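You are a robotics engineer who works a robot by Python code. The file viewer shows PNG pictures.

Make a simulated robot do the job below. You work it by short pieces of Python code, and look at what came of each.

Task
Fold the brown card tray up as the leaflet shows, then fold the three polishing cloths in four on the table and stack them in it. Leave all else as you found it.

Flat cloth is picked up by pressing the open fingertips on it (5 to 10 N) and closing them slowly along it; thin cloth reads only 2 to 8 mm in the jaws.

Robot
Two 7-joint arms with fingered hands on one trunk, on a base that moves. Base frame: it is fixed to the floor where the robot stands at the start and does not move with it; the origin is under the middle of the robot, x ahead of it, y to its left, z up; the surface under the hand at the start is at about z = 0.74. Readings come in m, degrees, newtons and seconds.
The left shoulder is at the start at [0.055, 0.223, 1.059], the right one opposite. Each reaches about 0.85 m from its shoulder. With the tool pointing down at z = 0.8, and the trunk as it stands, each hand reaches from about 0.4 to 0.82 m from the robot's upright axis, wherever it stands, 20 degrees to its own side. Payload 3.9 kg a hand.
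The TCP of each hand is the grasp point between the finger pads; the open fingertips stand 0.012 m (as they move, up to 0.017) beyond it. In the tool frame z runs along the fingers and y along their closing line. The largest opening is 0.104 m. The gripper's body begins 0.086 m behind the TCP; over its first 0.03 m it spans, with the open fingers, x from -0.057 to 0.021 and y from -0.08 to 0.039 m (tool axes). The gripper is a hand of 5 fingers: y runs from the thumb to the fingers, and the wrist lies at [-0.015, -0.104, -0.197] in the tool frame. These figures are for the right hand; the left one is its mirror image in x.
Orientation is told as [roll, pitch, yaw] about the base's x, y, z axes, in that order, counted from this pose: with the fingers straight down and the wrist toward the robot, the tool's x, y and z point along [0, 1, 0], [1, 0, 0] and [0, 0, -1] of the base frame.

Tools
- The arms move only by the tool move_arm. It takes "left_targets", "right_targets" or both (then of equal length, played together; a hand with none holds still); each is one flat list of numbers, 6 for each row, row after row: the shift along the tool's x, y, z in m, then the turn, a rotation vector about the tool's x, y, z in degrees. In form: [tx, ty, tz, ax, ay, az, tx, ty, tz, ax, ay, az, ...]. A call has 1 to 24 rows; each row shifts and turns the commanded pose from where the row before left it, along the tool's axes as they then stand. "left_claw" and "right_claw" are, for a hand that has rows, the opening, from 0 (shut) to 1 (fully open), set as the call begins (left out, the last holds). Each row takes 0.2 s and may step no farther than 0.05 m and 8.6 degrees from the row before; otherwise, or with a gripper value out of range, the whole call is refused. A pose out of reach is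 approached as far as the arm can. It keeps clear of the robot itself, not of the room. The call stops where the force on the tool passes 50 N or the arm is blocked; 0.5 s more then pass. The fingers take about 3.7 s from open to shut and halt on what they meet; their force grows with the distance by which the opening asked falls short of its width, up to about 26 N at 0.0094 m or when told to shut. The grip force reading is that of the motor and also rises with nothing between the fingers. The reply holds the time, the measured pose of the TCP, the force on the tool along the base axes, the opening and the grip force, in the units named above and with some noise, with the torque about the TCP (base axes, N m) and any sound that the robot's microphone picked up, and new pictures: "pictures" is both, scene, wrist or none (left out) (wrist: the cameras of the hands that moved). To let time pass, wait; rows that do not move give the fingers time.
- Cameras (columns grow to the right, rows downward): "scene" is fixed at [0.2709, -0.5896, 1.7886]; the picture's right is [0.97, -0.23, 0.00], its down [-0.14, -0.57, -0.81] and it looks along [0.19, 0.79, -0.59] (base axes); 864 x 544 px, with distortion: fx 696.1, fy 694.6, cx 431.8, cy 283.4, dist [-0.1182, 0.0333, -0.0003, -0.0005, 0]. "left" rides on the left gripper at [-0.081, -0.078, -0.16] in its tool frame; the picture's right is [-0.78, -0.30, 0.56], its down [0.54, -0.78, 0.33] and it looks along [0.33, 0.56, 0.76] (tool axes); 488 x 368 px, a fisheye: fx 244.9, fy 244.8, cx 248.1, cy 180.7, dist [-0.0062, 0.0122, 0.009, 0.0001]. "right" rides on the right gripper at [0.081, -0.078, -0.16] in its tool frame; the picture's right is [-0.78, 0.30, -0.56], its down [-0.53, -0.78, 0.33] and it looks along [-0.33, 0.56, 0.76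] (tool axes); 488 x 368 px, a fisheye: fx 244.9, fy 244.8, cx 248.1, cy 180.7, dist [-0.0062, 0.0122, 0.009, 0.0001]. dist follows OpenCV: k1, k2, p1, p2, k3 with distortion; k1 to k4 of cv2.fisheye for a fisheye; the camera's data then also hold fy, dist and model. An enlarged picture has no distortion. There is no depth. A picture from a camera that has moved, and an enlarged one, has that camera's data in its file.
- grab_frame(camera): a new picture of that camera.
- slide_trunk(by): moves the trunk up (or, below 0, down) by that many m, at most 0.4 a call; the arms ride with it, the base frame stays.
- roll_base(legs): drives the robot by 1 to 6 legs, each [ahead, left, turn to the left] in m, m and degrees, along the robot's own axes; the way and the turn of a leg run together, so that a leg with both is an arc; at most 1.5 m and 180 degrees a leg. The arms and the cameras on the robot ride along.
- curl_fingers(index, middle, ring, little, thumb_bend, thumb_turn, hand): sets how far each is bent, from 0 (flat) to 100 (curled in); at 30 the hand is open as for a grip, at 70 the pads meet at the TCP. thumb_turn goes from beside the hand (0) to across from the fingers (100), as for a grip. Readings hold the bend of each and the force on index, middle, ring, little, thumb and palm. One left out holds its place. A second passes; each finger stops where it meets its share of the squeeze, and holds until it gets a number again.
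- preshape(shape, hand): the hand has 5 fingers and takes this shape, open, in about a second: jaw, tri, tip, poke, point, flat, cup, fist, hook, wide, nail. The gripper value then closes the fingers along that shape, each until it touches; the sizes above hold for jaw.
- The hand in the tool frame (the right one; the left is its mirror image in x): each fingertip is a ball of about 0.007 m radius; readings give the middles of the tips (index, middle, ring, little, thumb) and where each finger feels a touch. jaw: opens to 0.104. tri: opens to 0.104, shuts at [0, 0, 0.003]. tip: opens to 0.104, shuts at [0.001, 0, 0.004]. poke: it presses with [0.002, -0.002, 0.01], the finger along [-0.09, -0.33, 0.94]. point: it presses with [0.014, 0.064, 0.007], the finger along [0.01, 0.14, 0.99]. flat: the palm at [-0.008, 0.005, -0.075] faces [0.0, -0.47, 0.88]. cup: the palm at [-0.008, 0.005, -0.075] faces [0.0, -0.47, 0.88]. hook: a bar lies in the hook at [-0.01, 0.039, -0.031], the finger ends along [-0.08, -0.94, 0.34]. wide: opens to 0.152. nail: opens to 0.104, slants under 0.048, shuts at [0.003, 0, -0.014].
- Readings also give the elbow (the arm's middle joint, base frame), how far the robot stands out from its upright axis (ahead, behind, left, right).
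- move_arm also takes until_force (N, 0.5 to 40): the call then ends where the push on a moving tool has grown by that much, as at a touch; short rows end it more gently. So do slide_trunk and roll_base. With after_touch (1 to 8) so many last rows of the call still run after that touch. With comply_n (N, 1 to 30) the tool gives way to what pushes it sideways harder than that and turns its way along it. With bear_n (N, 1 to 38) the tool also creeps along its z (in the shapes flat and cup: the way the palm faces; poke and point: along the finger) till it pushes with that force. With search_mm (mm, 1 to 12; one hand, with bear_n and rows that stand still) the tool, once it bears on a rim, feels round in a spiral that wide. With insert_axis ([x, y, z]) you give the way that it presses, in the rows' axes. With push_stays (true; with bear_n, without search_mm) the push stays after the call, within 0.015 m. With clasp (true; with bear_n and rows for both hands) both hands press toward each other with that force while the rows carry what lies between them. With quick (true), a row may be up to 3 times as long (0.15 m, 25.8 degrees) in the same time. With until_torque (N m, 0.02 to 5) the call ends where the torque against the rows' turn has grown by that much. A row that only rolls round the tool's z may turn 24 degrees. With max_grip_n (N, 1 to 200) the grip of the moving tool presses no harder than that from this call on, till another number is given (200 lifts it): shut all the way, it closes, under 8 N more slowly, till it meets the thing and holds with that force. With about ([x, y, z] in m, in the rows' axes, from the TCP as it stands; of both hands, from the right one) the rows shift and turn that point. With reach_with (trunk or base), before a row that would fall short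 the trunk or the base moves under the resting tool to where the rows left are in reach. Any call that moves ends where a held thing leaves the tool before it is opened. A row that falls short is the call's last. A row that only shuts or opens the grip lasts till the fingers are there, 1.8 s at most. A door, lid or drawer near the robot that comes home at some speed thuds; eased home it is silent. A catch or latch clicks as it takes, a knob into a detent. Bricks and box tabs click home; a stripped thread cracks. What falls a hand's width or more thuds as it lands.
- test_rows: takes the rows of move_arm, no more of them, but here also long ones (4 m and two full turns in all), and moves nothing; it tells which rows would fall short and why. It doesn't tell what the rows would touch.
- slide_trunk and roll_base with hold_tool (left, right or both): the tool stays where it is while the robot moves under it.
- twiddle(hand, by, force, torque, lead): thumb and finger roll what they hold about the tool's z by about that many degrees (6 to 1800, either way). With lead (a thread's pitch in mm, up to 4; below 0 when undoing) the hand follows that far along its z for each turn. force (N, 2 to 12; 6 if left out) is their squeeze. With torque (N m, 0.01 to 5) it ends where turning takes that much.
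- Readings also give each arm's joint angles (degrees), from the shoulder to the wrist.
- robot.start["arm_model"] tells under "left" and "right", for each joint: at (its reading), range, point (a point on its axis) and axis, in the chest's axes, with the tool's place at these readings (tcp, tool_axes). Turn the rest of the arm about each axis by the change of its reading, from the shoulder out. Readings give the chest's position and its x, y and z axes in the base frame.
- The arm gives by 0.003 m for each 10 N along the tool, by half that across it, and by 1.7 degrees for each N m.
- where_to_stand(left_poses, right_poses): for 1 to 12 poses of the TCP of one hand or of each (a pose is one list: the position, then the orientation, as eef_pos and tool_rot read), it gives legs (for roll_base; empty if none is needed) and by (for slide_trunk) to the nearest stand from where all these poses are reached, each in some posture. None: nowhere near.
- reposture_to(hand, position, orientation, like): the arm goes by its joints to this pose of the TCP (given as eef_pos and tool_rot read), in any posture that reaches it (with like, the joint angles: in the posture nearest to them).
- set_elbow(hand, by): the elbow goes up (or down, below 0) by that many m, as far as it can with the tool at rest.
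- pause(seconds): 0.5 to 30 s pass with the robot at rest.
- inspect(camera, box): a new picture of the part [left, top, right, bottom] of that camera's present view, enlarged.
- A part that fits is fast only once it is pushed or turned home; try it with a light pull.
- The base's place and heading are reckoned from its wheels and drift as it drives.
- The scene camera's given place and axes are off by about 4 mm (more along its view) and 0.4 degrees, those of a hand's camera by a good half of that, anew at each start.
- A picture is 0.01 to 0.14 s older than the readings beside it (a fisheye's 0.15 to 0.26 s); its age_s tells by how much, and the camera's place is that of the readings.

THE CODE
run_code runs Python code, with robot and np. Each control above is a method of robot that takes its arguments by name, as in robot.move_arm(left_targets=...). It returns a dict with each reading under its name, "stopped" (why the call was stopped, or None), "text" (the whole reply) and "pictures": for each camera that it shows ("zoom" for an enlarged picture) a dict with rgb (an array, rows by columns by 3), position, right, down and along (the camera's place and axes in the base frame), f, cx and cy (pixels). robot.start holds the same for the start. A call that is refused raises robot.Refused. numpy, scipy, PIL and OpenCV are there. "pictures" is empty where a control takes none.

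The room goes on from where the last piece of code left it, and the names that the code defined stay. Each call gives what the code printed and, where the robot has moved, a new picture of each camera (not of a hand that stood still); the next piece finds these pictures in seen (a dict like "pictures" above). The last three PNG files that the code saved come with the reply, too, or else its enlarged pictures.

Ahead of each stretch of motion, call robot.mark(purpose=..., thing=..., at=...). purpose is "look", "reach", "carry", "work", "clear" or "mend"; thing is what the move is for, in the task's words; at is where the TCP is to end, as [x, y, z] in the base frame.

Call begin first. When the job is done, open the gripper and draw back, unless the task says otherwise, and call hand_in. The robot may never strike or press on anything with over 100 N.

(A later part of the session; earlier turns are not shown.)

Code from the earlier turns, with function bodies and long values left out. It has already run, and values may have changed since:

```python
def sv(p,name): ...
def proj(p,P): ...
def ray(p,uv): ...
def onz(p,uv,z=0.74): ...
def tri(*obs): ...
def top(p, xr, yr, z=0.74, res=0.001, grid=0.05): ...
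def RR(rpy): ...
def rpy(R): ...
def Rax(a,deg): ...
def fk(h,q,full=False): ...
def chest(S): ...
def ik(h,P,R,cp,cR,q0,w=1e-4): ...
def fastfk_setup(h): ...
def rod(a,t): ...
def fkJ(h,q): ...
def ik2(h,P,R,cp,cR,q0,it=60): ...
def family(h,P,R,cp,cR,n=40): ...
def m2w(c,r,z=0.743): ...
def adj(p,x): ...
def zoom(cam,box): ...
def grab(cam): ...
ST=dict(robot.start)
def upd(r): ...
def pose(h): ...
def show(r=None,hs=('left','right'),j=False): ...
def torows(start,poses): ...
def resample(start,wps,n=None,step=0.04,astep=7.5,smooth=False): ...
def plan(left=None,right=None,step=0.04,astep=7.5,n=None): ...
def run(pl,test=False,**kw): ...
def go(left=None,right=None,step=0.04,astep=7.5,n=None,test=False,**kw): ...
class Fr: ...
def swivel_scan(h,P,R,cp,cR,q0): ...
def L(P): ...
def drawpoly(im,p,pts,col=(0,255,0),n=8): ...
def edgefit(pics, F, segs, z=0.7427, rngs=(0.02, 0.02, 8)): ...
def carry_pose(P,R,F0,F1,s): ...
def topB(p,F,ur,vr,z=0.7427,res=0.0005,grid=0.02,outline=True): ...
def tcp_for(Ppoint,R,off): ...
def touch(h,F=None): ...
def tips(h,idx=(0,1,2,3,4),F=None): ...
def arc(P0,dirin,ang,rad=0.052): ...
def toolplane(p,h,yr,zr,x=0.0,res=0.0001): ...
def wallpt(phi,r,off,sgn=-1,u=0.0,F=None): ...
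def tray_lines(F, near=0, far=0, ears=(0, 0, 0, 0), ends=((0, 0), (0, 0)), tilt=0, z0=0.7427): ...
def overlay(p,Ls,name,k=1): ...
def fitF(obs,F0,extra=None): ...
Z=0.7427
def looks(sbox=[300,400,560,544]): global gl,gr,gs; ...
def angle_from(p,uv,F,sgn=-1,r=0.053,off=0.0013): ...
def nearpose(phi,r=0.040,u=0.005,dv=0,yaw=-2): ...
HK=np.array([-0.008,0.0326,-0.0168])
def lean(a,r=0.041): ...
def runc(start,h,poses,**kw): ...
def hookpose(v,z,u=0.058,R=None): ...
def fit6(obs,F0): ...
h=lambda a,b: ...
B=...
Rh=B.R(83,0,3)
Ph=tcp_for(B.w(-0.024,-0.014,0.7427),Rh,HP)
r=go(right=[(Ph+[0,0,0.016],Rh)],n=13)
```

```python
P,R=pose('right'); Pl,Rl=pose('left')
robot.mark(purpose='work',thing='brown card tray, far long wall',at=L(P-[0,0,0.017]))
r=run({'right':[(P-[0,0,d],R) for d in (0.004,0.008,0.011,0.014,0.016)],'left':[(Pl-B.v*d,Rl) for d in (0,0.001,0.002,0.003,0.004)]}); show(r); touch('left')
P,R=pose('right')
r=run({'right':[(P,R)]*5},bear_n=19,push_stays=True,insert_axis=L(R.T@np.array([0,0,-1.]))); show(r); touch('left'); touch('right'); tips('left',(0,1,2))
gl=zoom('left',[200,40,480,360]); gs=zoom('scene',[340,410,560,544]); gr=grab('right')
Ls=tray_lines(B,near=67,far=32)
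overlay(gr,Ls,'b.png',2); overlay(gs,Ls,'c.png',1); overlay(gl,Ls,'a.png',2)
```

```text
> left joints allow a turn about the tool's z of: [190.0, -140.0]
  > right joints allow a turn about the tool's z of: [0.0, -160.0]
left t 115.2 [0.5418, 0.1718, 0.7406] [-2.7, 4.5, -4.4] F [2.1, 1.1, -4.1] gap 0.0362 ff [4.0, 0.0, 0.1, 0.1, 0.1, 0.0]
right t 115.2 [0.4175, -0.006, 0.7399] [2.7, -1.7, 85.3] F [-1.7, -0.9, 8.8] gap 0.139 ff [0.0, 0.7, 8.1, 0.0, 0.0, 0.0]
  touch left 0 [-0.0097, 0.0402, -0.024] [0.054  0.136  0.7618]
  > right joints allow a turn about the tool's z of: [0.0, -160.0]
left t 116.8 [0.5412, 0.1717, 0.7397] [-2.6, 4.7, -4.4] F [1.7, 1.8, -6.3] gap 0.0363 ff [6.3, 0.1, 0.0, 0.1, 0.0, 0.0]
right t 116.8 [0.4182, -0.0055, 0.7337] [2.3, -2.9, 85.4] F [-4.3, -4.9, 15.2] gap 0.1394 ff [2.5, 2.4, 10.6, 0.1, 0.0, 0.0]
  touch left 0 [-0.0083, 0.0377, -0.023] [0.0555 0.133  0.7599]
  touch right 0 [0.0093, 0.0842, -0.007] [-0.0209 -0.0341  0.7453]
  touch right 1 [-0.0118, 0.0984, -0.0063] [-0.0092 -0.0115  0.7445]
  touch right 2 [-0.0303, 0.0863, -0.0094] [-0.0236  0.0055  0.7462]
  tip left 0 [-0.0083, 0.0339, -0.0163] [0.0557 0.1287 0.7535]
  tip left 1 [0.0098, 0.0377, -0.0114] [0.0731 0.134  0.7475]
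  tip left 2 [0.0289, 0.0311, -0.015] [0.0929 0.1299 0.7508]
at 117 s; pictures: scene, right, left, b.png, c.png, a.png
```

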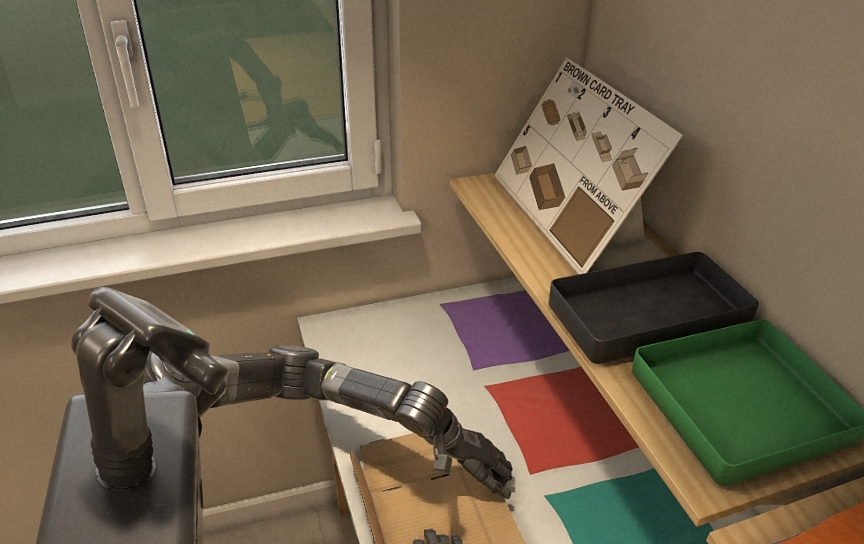

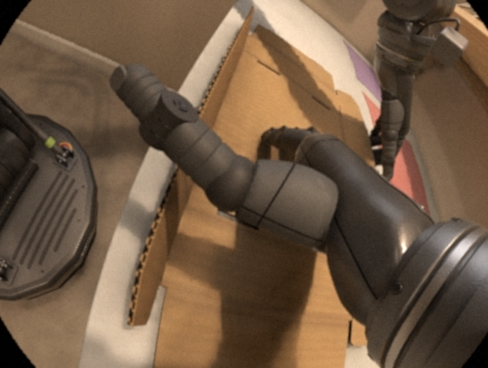

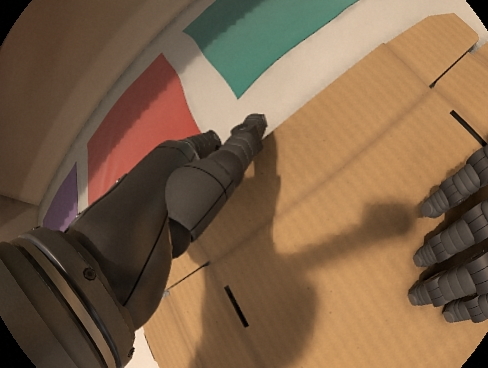

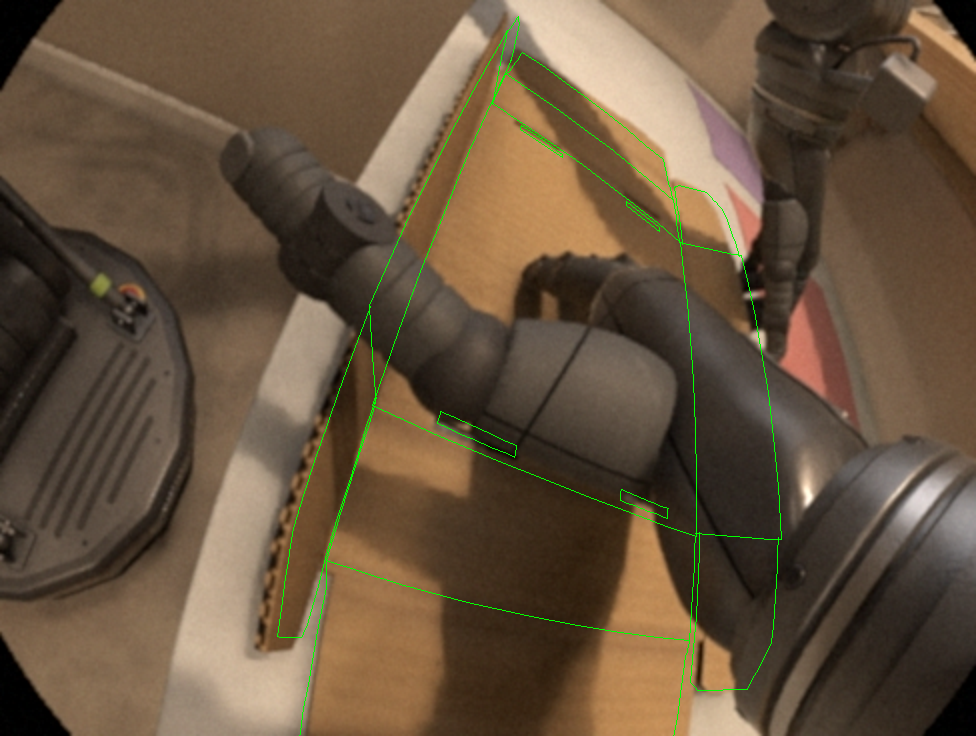

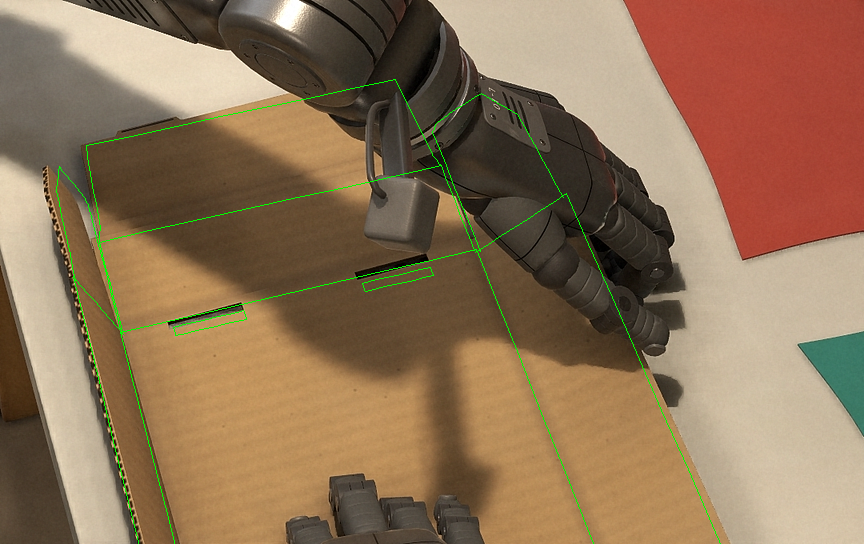

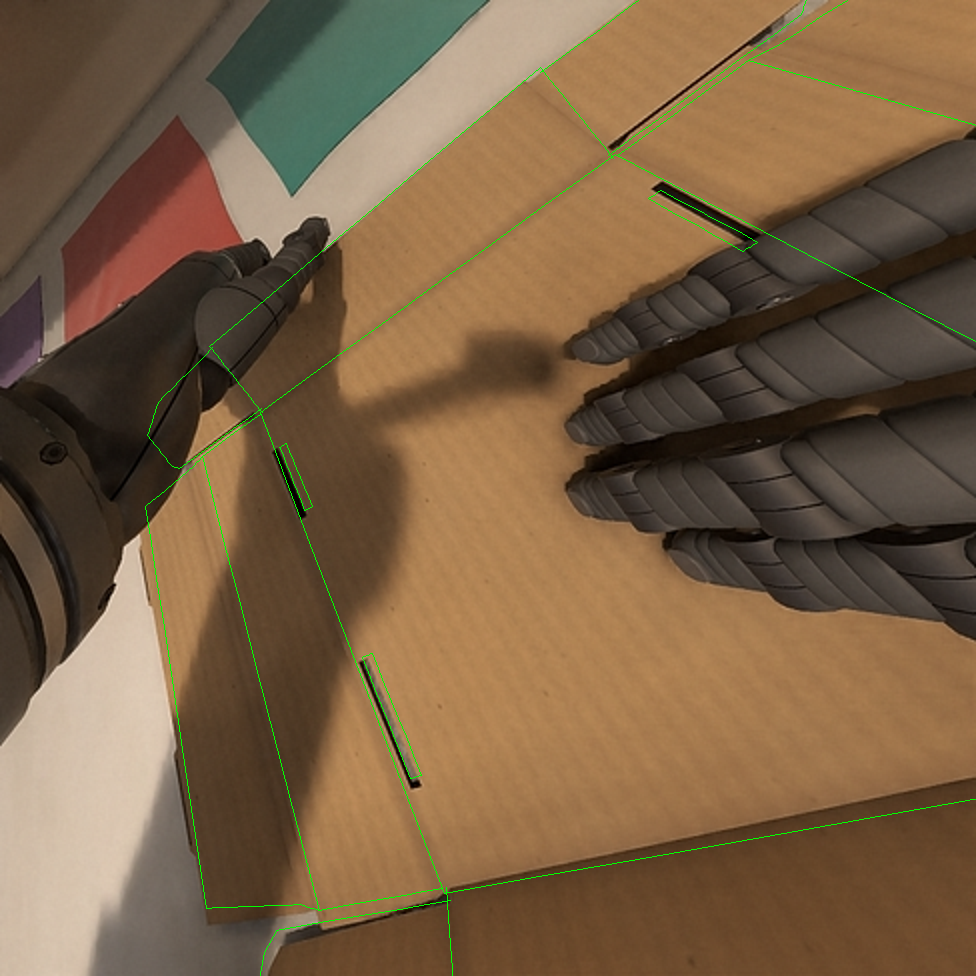

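```python
P,R=pose('right')
r=run({'right':[(P,R)]*3},bear_n=24,push_stays=True,insert_axis=L(R.T@np.array([0,0,-1.]))); show(r)
B=Fr((0.4472,0.101),2.3)
Rl=B.R(-6.9,-4.1,-2.7); CMDL=(Pl-B.v*0.004,pose('left')[1]@np.eye(3)); CMDL=(CMDL[0],RR([-2.7,4.1,-4.6]))
Rl=CMDL[1]
def farpose(phi,r=0.041,u=0.056,dv=0): return tcp_for(wallpt(phi,r,0.0097,1,u)-B.v*dv,Rl,HK),Rl
print(B.l(CMDL[0]+Rl@HK),B.l(farpose(40)[0]+Rl@HK))
robot.mark(purpose='work',thing='brown card tray, far long wall',at=L(farpose(135)[0]))
ps=[farpose(a,dv=0.002) for a in (40,49,58,68,78,88)]
r=runc(CMDL,'left',ps); CMDL=ps[-1]; show(r); touch('left')
gl=zoom('left',[200,40,480,360]); gs=zoom('scene',[340,410,560,544]); gr=grab('right')
Ls=tray_lines(B,near=67,far=85)
overlay(gr,Ls,'b.png',2); overlay(gs,Ls,'c.png',1); overlay(gl,Ls,'a.png',2)
```

```text
> right joints allow a turn about the tool's z of: [0.0, -160.0]
left t 117.9 [0.5411, 0.1712, 0.7401] [-2.7, 4.6, -4.5] F [0.4, 1.2, -7.8] gap 0.0366 ff [7.2, 0.0, 0.1, 0.1, 0.1, 0.0]
right t 117.9 [0.419, -0.0049, 0.7295] [2.0, -3.4, 85.1] F [-3.6, -3.1, 18.9] gap 0.1395 ff [1.2, 1.9, 15.7, 0.0, 0.0, 0.0]
[0.0552 0.1298 0.7575] [0.056  0.1241 0.7616]
  > left joints allow a turn about the tool's z of: [210.0, -120.0]
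left t 119.8 [0.5086, 0.1701, 0.7699] [-2.8, 4.0, -4.5] F [4.4, 0.6, -3.6] gap 0.0358 ff [4.3, 0.0, 0.8, 0.1, 0.0, 0.0]
right t 119.8 [0.4173, -0.0037, 0.7276] [1.4, -4.7, 85.9] F [-5.2, -3.2, 23.8] gap 0.1409 ff [0.1, 8.9, 14.5, 0.0, 0.0, 0.0]
  touch left 0 [-0.0088, 0.0317, -0.0156] [0.0547 0.0957 0.7837]
  touch left 2 [0.0274, 0.026, -0.0161] [0.0913 0.0942 0.7828]
at 120 s; pictures: scene, right, left, b.png, c.png, a.png
```

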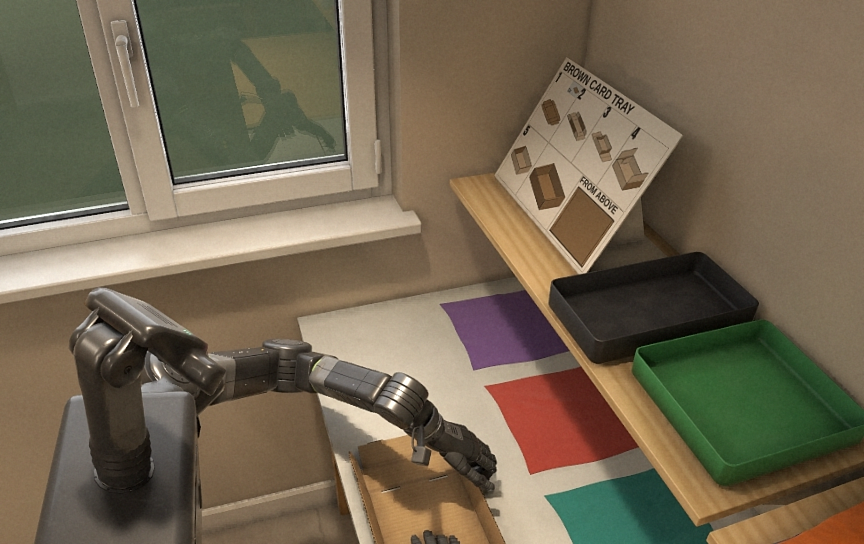

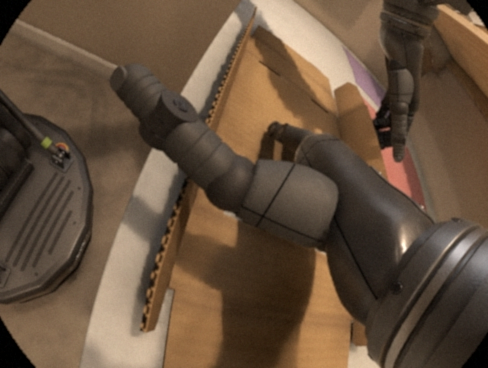

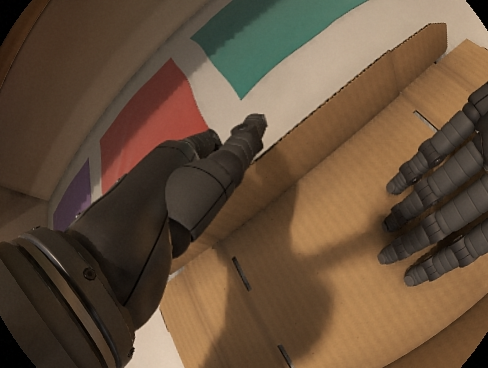

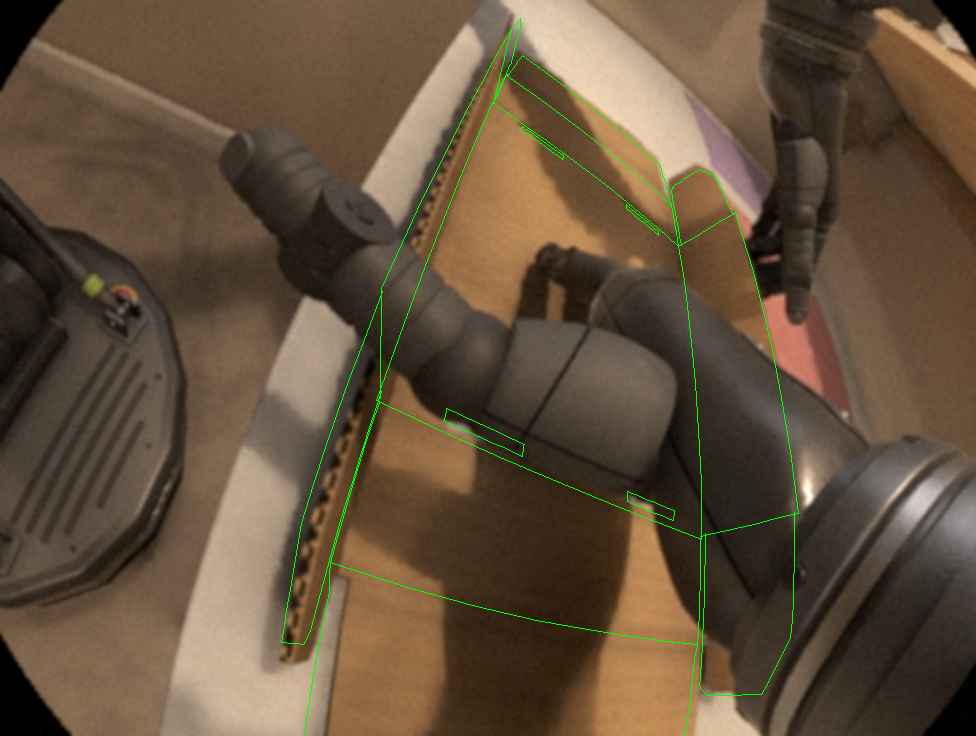

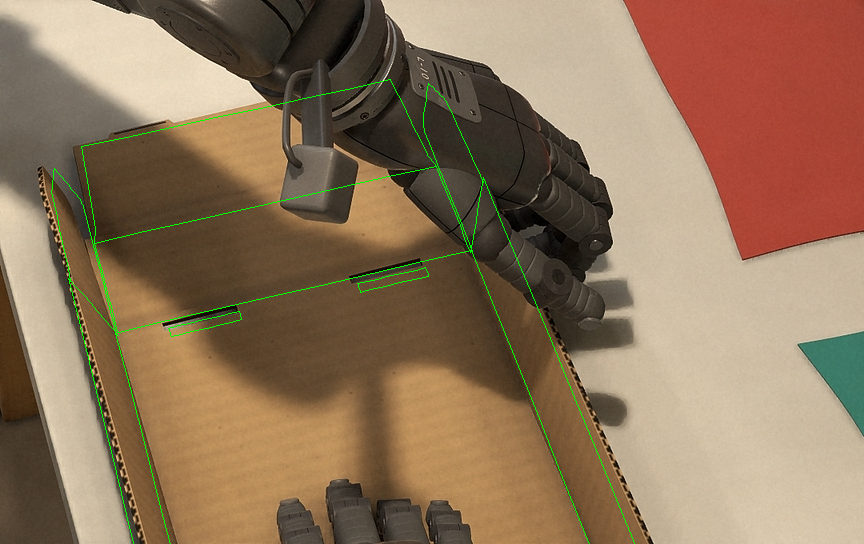

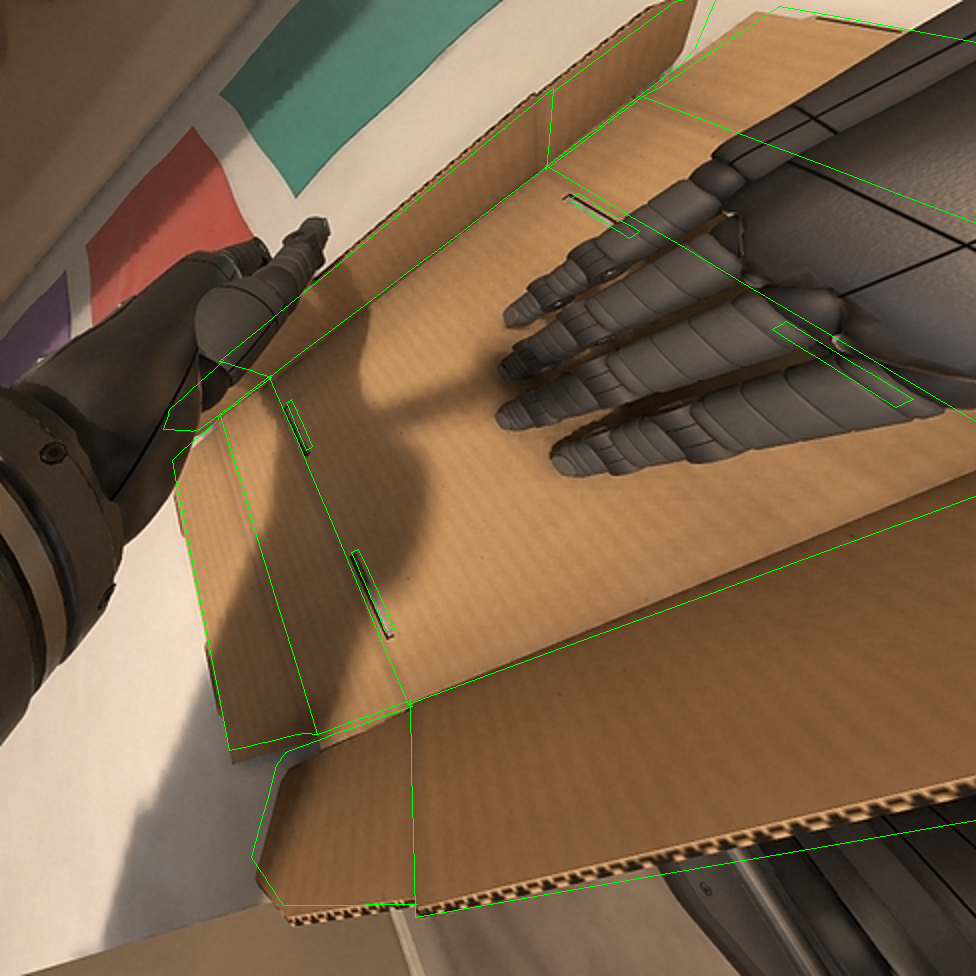

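```python
B=Fr((0.4472,0.1025),2.9)
ps=[farpose(a,dv=0.004) for a in (98,108,118,127,134)]
r=runc(CMDL,'left',ps); CMDL=ps[-1]; show(r); touch('left')
for a in (139,143,147):
    if np.linalg.norm(ST['left_force'])>10: break
    ps=[farpose(a,dv=0.004)]; r=runc(CMDL,'left',ps); CMDL=ps[-1]; print(a); show(r,['left'])
gl=zoom('left',[200,40,480,360]); gs=zoom('scene',[340,410,560,544])
Ls=tray_lines(B,near=67,far=135)
overlay(gs,Ls,'c.png',1); overlay(gl,Ls,'a.png',2)
```

```text
> left joints allow a turn about the tool's z of: [220.0, -110.0]
left t 121.3 [0.4746, 0.1702, 0.7687] [-2.9, 3.4, -4.5] F [4.6, -0.2, 1.7] gap 0.0354 ff [3.2, 1.9, 0.0, 0.1, 0.0, 0.1]
right t 121.3 [0.4177, -0.0029, 0.7269] [1.5, -4.7, 85.9] F [-4.0, -1.0, 24.0] gap 0.1409 ff [0.0, 10.3, 13.3, 0.0, 0.1, 0.0]
  touch left 0 [-0.0118, 0.0317, -0.0086] [0.0508 0.0612 0.776 ]
  touch left 1 [0.0055, 0.0351, -0.0033] [0.0673 0.0664 0.7696]
139
  > left joints allow a turn about the tool's z of: [220.0, -110.0]
left t 122.1 [0.471, 0.17, 0.7672] [-2.9, 3.3, -4.6] F [4.9, -0.5, 1.5] gap 0.0355 ff [1.0, 4.2, 0.0, 0.1, 0.1, 0.0]
143
  > left joints allow a turn about the tool's z of: [220.0, -110.0]
left t 122.8 [0.4692, 0.1701, 0.766] [-2.9, 3.2, -4.7] F [3.4, -0.6, 3.9] gap 0.0355 ff [1.7, 3.9, 0.0, 0.0, 0.0, 0.1]
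147
  > left joints allow a turn about the tool's z of: [220.0, -110.0]
left t 123.6 [0.4675, 0.17, 0.7653] [-2.9, 3.0, -4.5] F [6.2, -0.1, 4.0] gap 0.0354 ff [2.6, 5.0, 0.0, 0.1, 0.0, 0.0]
at 124 s; pictures: scene, left, c.png, a.png
```

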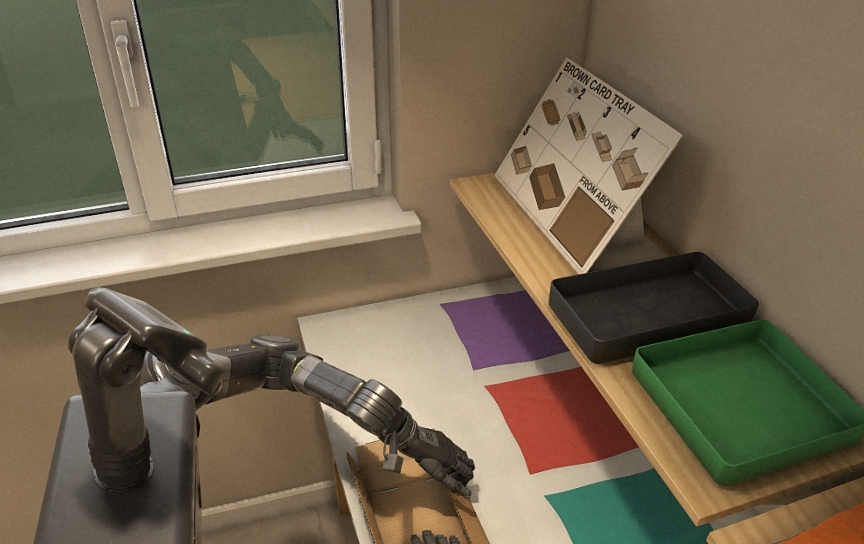

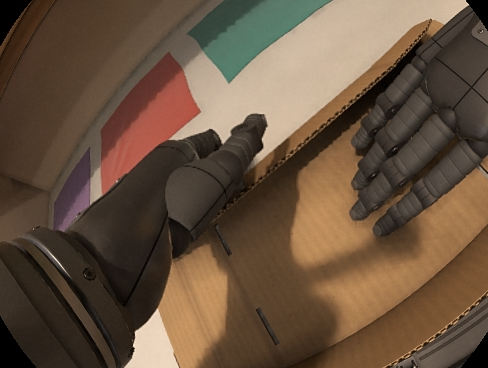

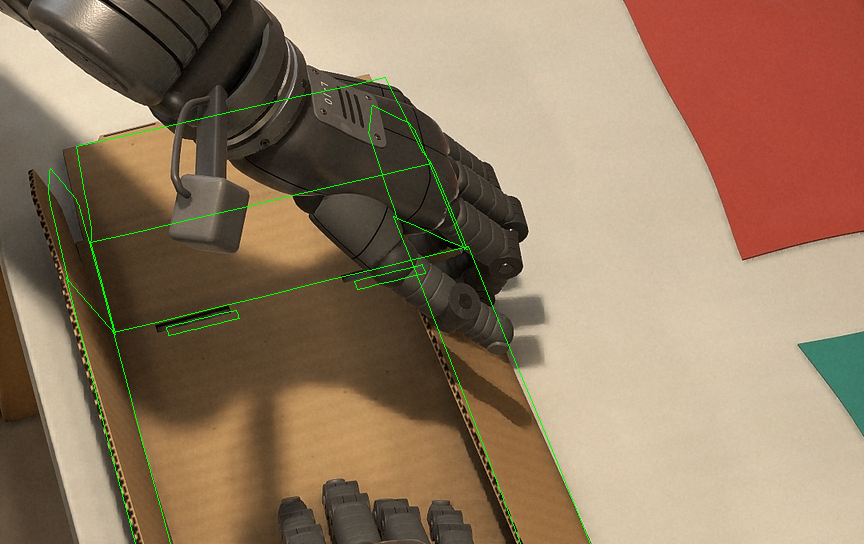

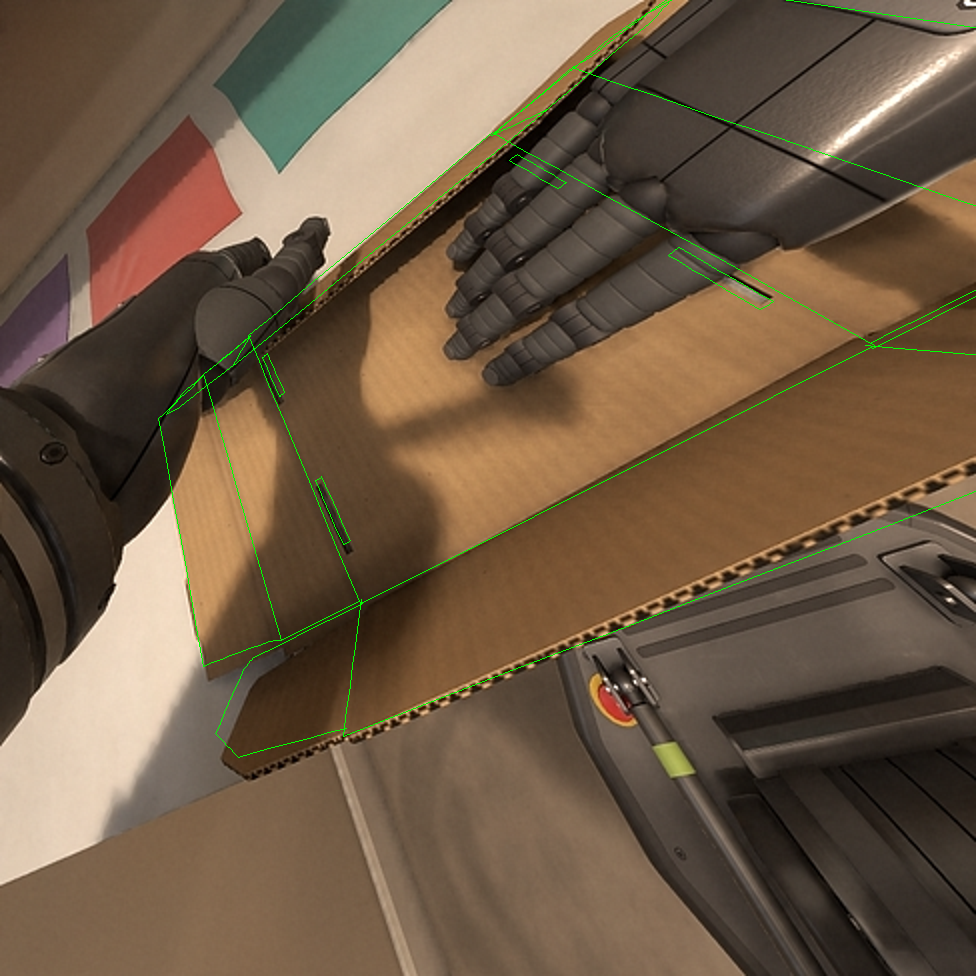

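```python
ps=[farpose(a,dv=0.004) for a in (151,155)]; r=runc(CMDL,'left',ps); CMDL=ps[-1]; show(r,['left'])
robot.mark(purpose='clear',thing='brown card tray, far long wall',at=L(B.w(0.16,0.08,0.86)))
ps=[farpose(a,0.042) for a in (138,120,102,84,68)]+[(tcp_for(B.w(0.06,0.125,0.795),Rl,HK),Rl)]
ps+=resample(ps[-1],[(tcp_for(B.w(0.08,0.125,0.83),B.R(-15,0),HK),B.R(-15,0)),(B.w(0.15,0.06,0.86),B.R(-60,10))],8)
r=runc(CMDL,'left',ps); show(r,j=True)
r=upd(robot.preshape(shape='jaw',hand='left'))
gl=grab('left'); gs=zoom('scene',[340,410,560,544]); gr=grab('right')
Ls=tray_lines(B,near=66,far=72)
overlay(gr,Ls,'b.png',2); overlay(gs,Ls,'c.png',1); overlay(gl,Ls,'a.png',2)
```

```text
> left joints allow a turn about the tool's z of: [220.0, -110.0]
left t 124.5 [0.4661, 0.1697, 0.7638] [-2.9, 2.4, -4.6] F [8.5, 0.5, 9.5] gap 0.0348 ff [3.5, 8.2, 1.3, 0.0, 0.1, 0.0]
  > left joints allow a turn about the tool's z of: [160.0, -180.0]
left t 128.7 [0.5005, 0.2564, 0.8591] [0.0, -10.4, -56.8] F [-0.3, -0.2, -0.6] gap 0.0355 ff [0.1, 0.1, 0.0, 0.0, 0.1, 0.0] q [51.8, 62.7, -33.9, 105.1, 95.2, -64.0, -28.7] el [0.176, 0.509, 0.954]
right t 128.7 [0.4184, -0.0034, 0.727] [1.6, -4.5, 85.3] F [-4.5, -3.2, 22.8] gap 0.1409 ff [0.0, 7.6, 15.2, 0.0, 0.0, 0.0] q [91.5, 34.4, -107.6, 105.3, 95.1, -31.3, -22.5] el [0.332, -0.392, 1.019]
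at 130 s; pictures: scene, left, b.png, c.png, a.png
```

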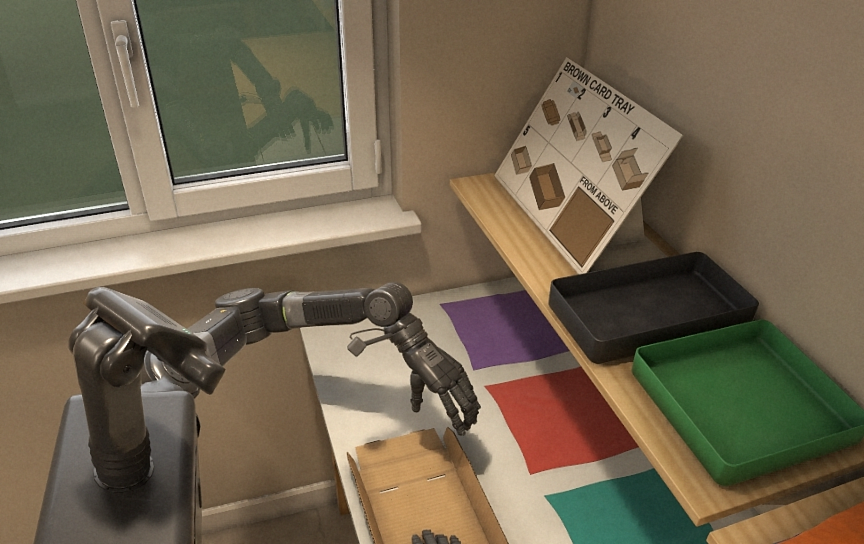

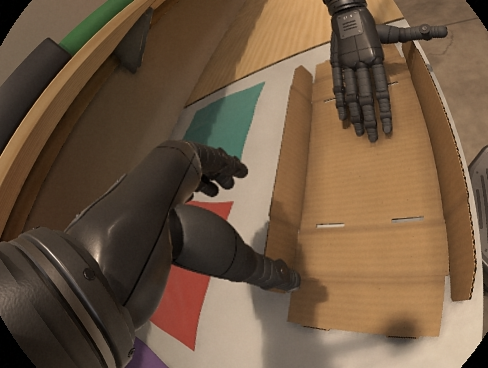

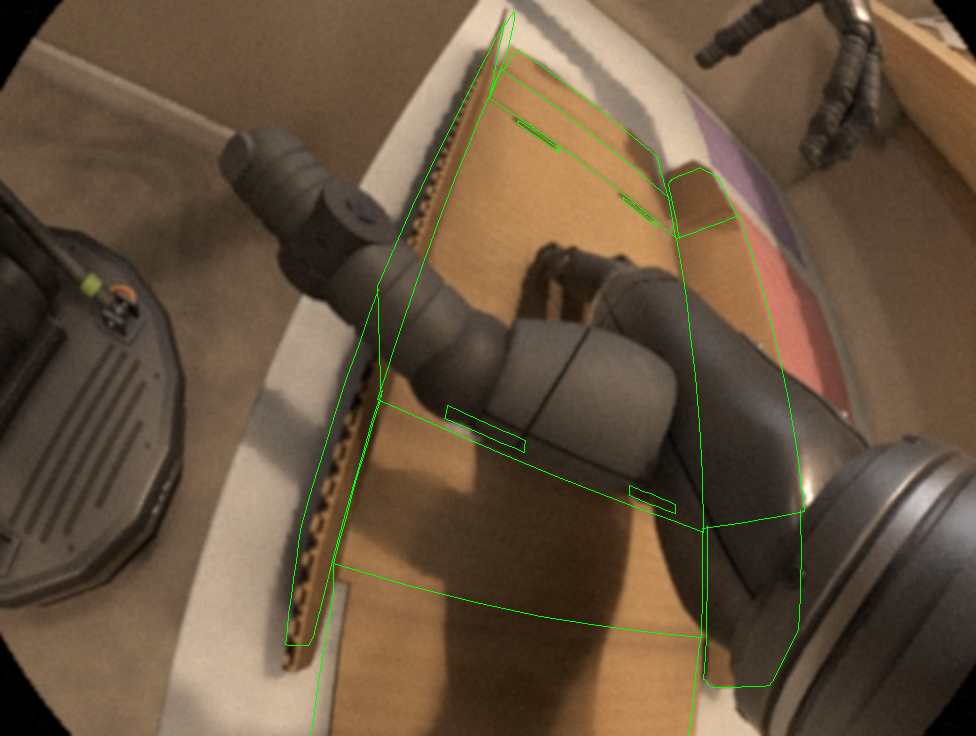

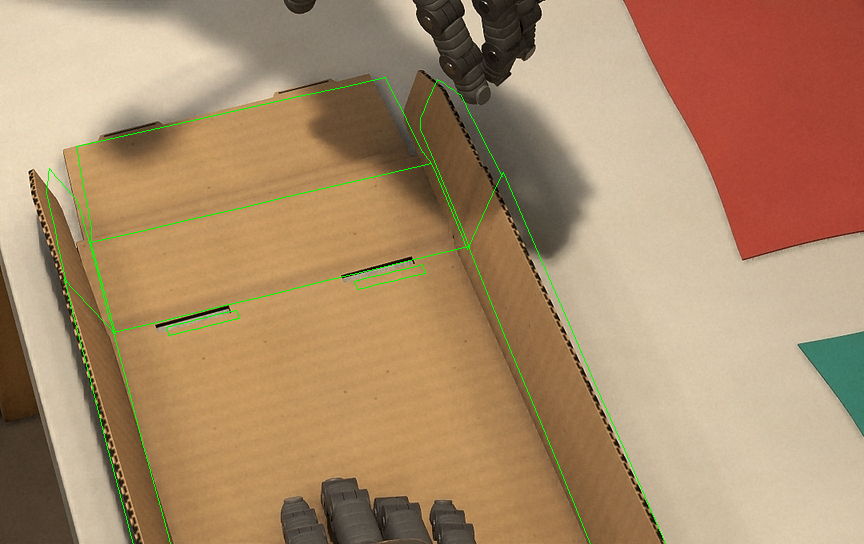

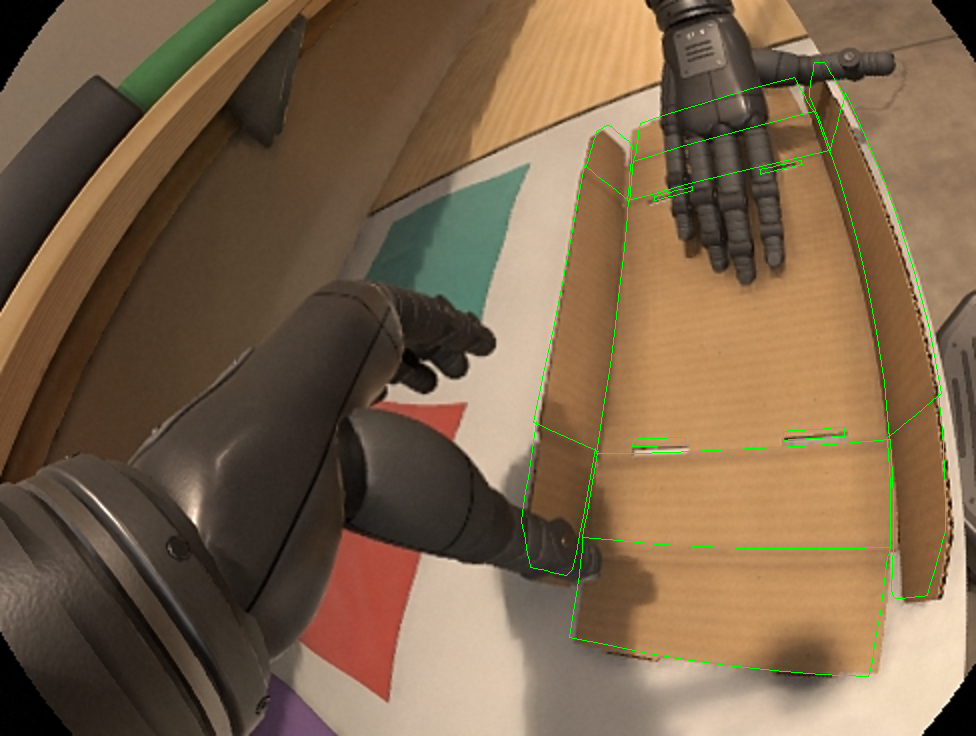

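```python
B=Fr((0.4455,0.1035),4.0); B2=Fr((0.379,0.099),4.0)
TJ=np.array([0.0,-0.0485,0.002])  # thumb centre at opening 0.8
def earpt(psi,su,sv_,phi,a=0.06,b=0.026,off=0.0107,F=None):
    F=F or B; c,s=np.cos(np.radians(phi)),np.sin(np.radians(phi)); e=np.array([0,sv_*c,s]); n=np.array([0,-sv_*s,c]); U=np.array([su*1.,0,0])
    cp_,sp=np.cos(np.radians(psi)),np.sin(np.radians(psi))
    p=np.array([su*0.109,sv_*0.0865,0])+e*b+(U*cp_+n*sp)*a+(U*sp-n*cp_)*off
    return F.w(p[0],p[1],Z+p[2])
Re=B2.R(-100,35)
Pl=tcp_for(earpt(-12,1,1,73,F=B2)+[0,0,0.065],Re,TJ)
P,R=pose('right'); n=9
ss=[0.04,0.14,0.28,0.43,0.58,0.73,0.87,0.97,1.0]
pl={'right':[(P-B.v*0.068*s+[0,0,0.005],R) for s in ss],'left':resample(pose('left'),[(Pl,Re)],9)}
run(pl,test=True)
robot.mark(purpose='carry',thing='brown card tray',at=L(pl['right'][-1][0]))
r=run(pl,left_claw=0.8); show(r,j=True); touch('right',B2); tips('left',F=B2)
gl=grab('left'); gs=zoom('scene',[310,400,530,544]); gr=grab('right')
Ls=tray_lines(B2,near=66,far=73)
overlay(gr,Ls,'b.png',2); overlay(gs,Ls,'c.png',1); overlay(gl,Ls,'a.png',2)
```

```text
9 rows; test: every row is in reach
left fingertips at the last pose, as now bent (base frame): [[0.467, 0.185, 0.887], [0.484, 0.183, 0.886], [0.501, 0.184, 0.889], [0.518, 0.195, 0.901], [0.481, 0.28, 0.821]]
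right fingertips at the last pose, as now bent (base frame): [[0.349, 0.079, 0.739], [0.367, 0.086, 0.734], [0.387, 0.072, 0.733], [0.409, 0.056, 0.751], [0.247, -0.018, 0.808]]
  > left joints allow a turn about the tool's z of: [100.0, -240.0]
  > right joints allow a turn about the tool's z of: [150.0, -180.0]
left t 132.8 [0.4778, 0.2338, 0.8565] [-0.3, -35.1, -96.1] F [-0.1, -0.1, -0.5] gap 0.0834 ff [0.0, 0.0, 0.0, 0.0, 0.1, 0.0] q [50.4, 47.5, -27.2, 78.0, 126.6, -91.7, -76.6] el [0.219, 0.459, 0.902]
right t 132.8 [0.3491, -0.0078, 0.731] [2.2, -3.6, 85.1] F [-4.7, -2.9, 19.6] gap 0.1409 ff [0.0, 7.0, 12.3, 0.0, 0.0, 0.1] q [93.5, 37.4, -112.1, 119.7, 75.3, -29.9, 0.1] el [0.324, -0.407, 1.028]
  touch right 1 [-0.0133, 0.0978, -0.0072] [-0.0105 -0.0088  0.7438]
  touch right 2 [-0.0324, 0.0848, -0.0078] [-0.0263  0.008   0.7429]
  tip left 0 [-0.0064, 0.0482, 0.0041] [0.0876 0.0943 0.8809]
  tip left 1 [0.0115, 0.0478, 0.0048] [0.0843 0.1119 0.88  ]
  tip left 2 [0.0272, 0.0489, -0.0004] [0.0836 0.1278 0.8848]
  tip left 3 [0.0425, 0.0502, -0.0144] [0.0877 0.1441 0.897 ]
  tip left 4 [0.0, -0.0491, 0.0029] [0.1655 0.1147 0.8259]
at 133 s; pictures: scene, right, left, b.png, c.png, a.png
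```

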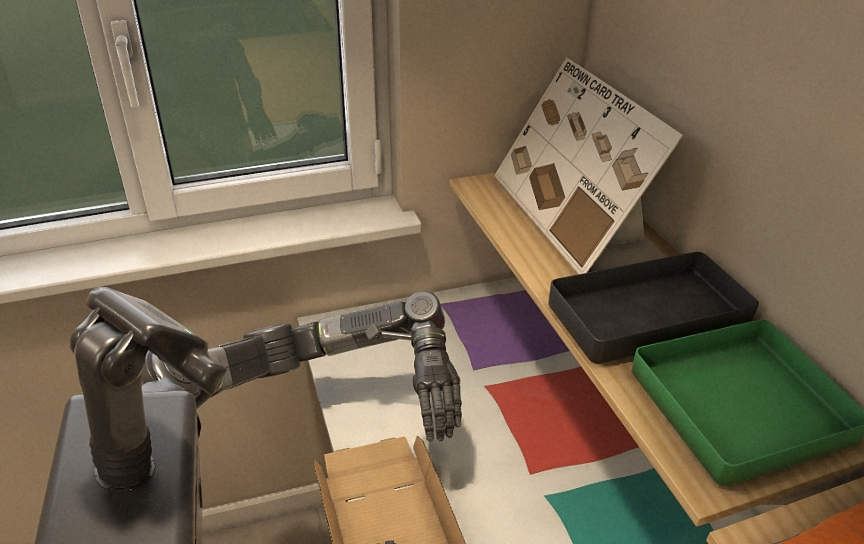

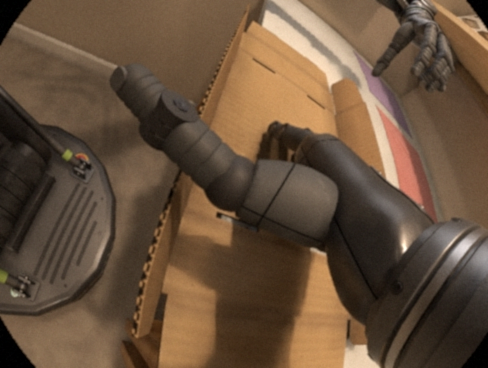

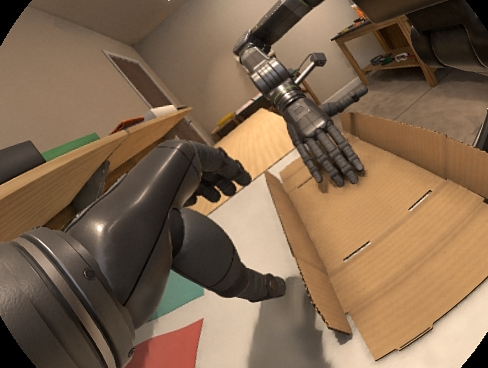

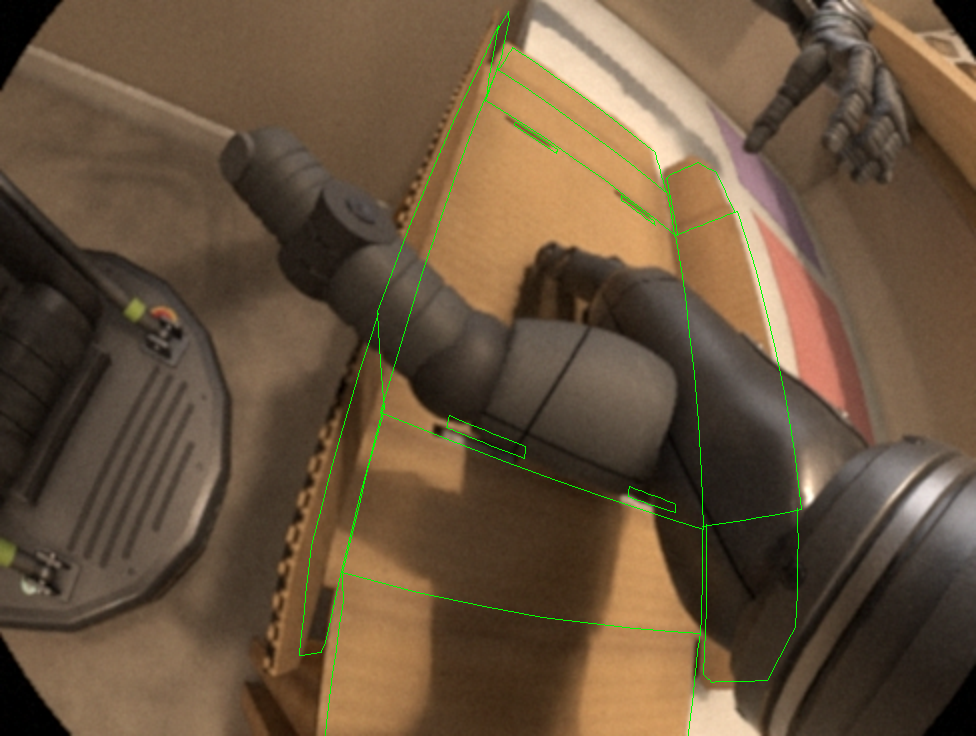

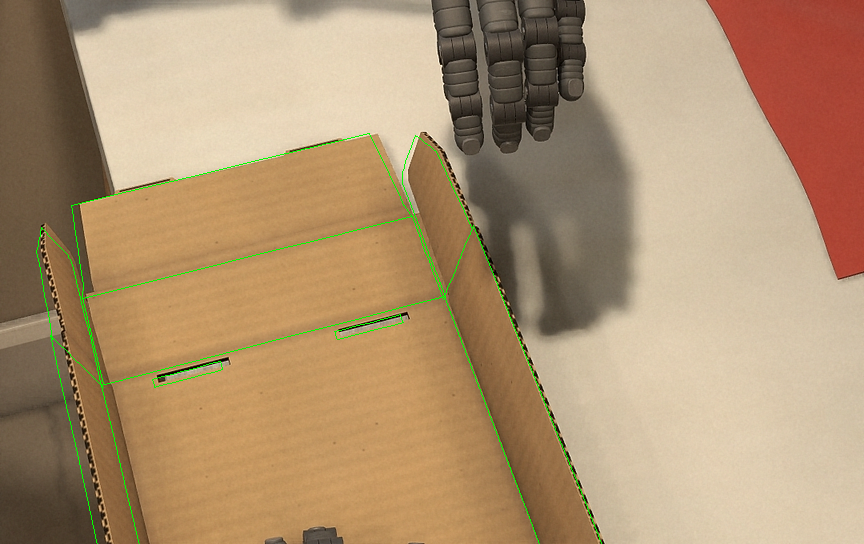

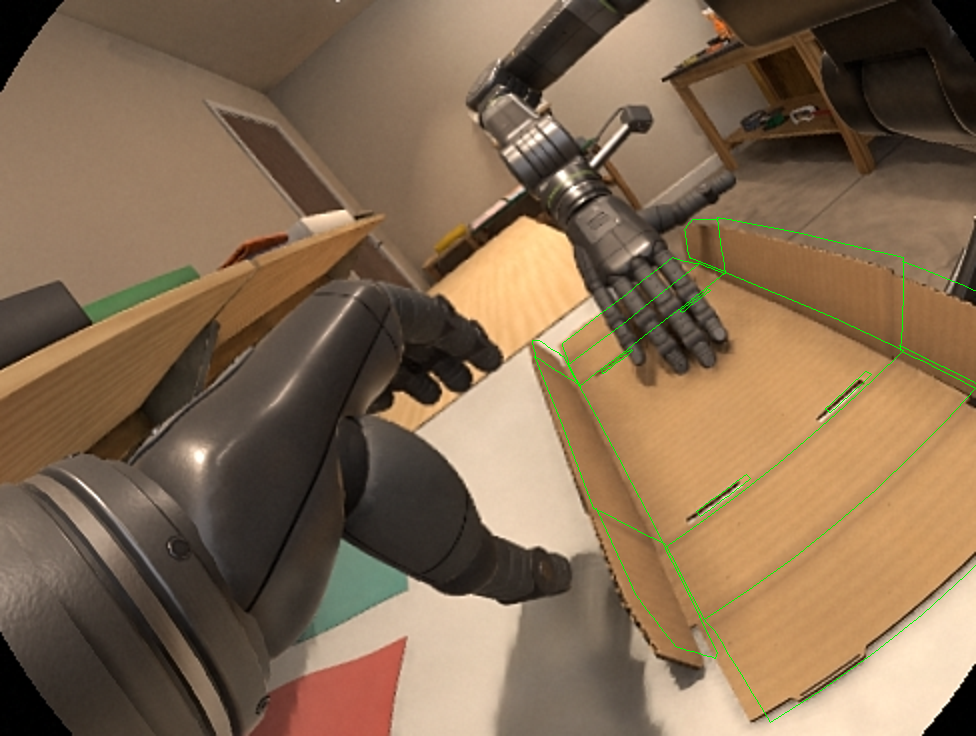

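```python
B=Fr((0.381,0.100),3.6)
def earpose(psi,su,sv_,phi,yaw,b=0.027,a=0.058,pitch=35):
    R=B.R(yaw,pitch); return tcp_for(earpt(psi,su,sv_,phi,a=a,b=b),R,TJ),R
p0=earpose(-14,1,1,73,-100)
ps=[(p0[0]+[0.003,0,0.04],p0[1]),(p0[0]+[0.002,0,0.018],p0[1]),p0]+[earpose(a,1,1,73,-100+max(0,a-40)*0.15) for a in (0,15,30,45,60,75,90,104,117,128,136)]
run({'left':ps},test=True)
robot.mark(purpose='work',thing='brown card tray, far left ear',at=L(ps[-1][0]))
r=run({'left':ps}); CMDL=ps[-1]; show(r); touch('left')
gl=grab('left'); gs=zoom('scene',[310,400,530,544]); gr=grab('right')
Ls=tray_lines(B,near=67,far=73,ears=(0,0,0,135))
overlay(gr,Ls,'b.png',2); overlay(gs,Ls,'c.png',1); overlay(gl,Ls,'a.png',2)
```

```text
14 rows; test: every row is in reach
left fingertips at the last pose, as now bent (base frame): [[0.431, 0.097, 0.836], [0.449, 0.1, 0.836], [0.463, 0.103, 0.839], [0.478, 0.113, 0.852], [0.426, 0.177, 0.781]]
  > left joints allow a turn about the tool's z of: [140.0, -40.0]
left t 136.2 [0.4311, 0.1391, 0.8118] [0.2, -34.8, -82.2] F [-0.9, 0.3, -0.4] gap 0.0841 ff [0.0, 0.1, 0.0, 0.1, 0.4, 0.0]
right t 136.2 [0.3525, -0.0097, 0.7294] [2.2, -3.1, 84.7] F [1.4, -3.3, 16.2] gap 0.1409 ff [0.0, 3.4, 12.8, 0.0, 0.0, 0.0]
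  touch left 4 [0.0036, -0.0451, 0.0085] [0.0682 0.0537 0.7791]
at 136 s; pictures: scene, right, left, b.png, c.png, a.png
```

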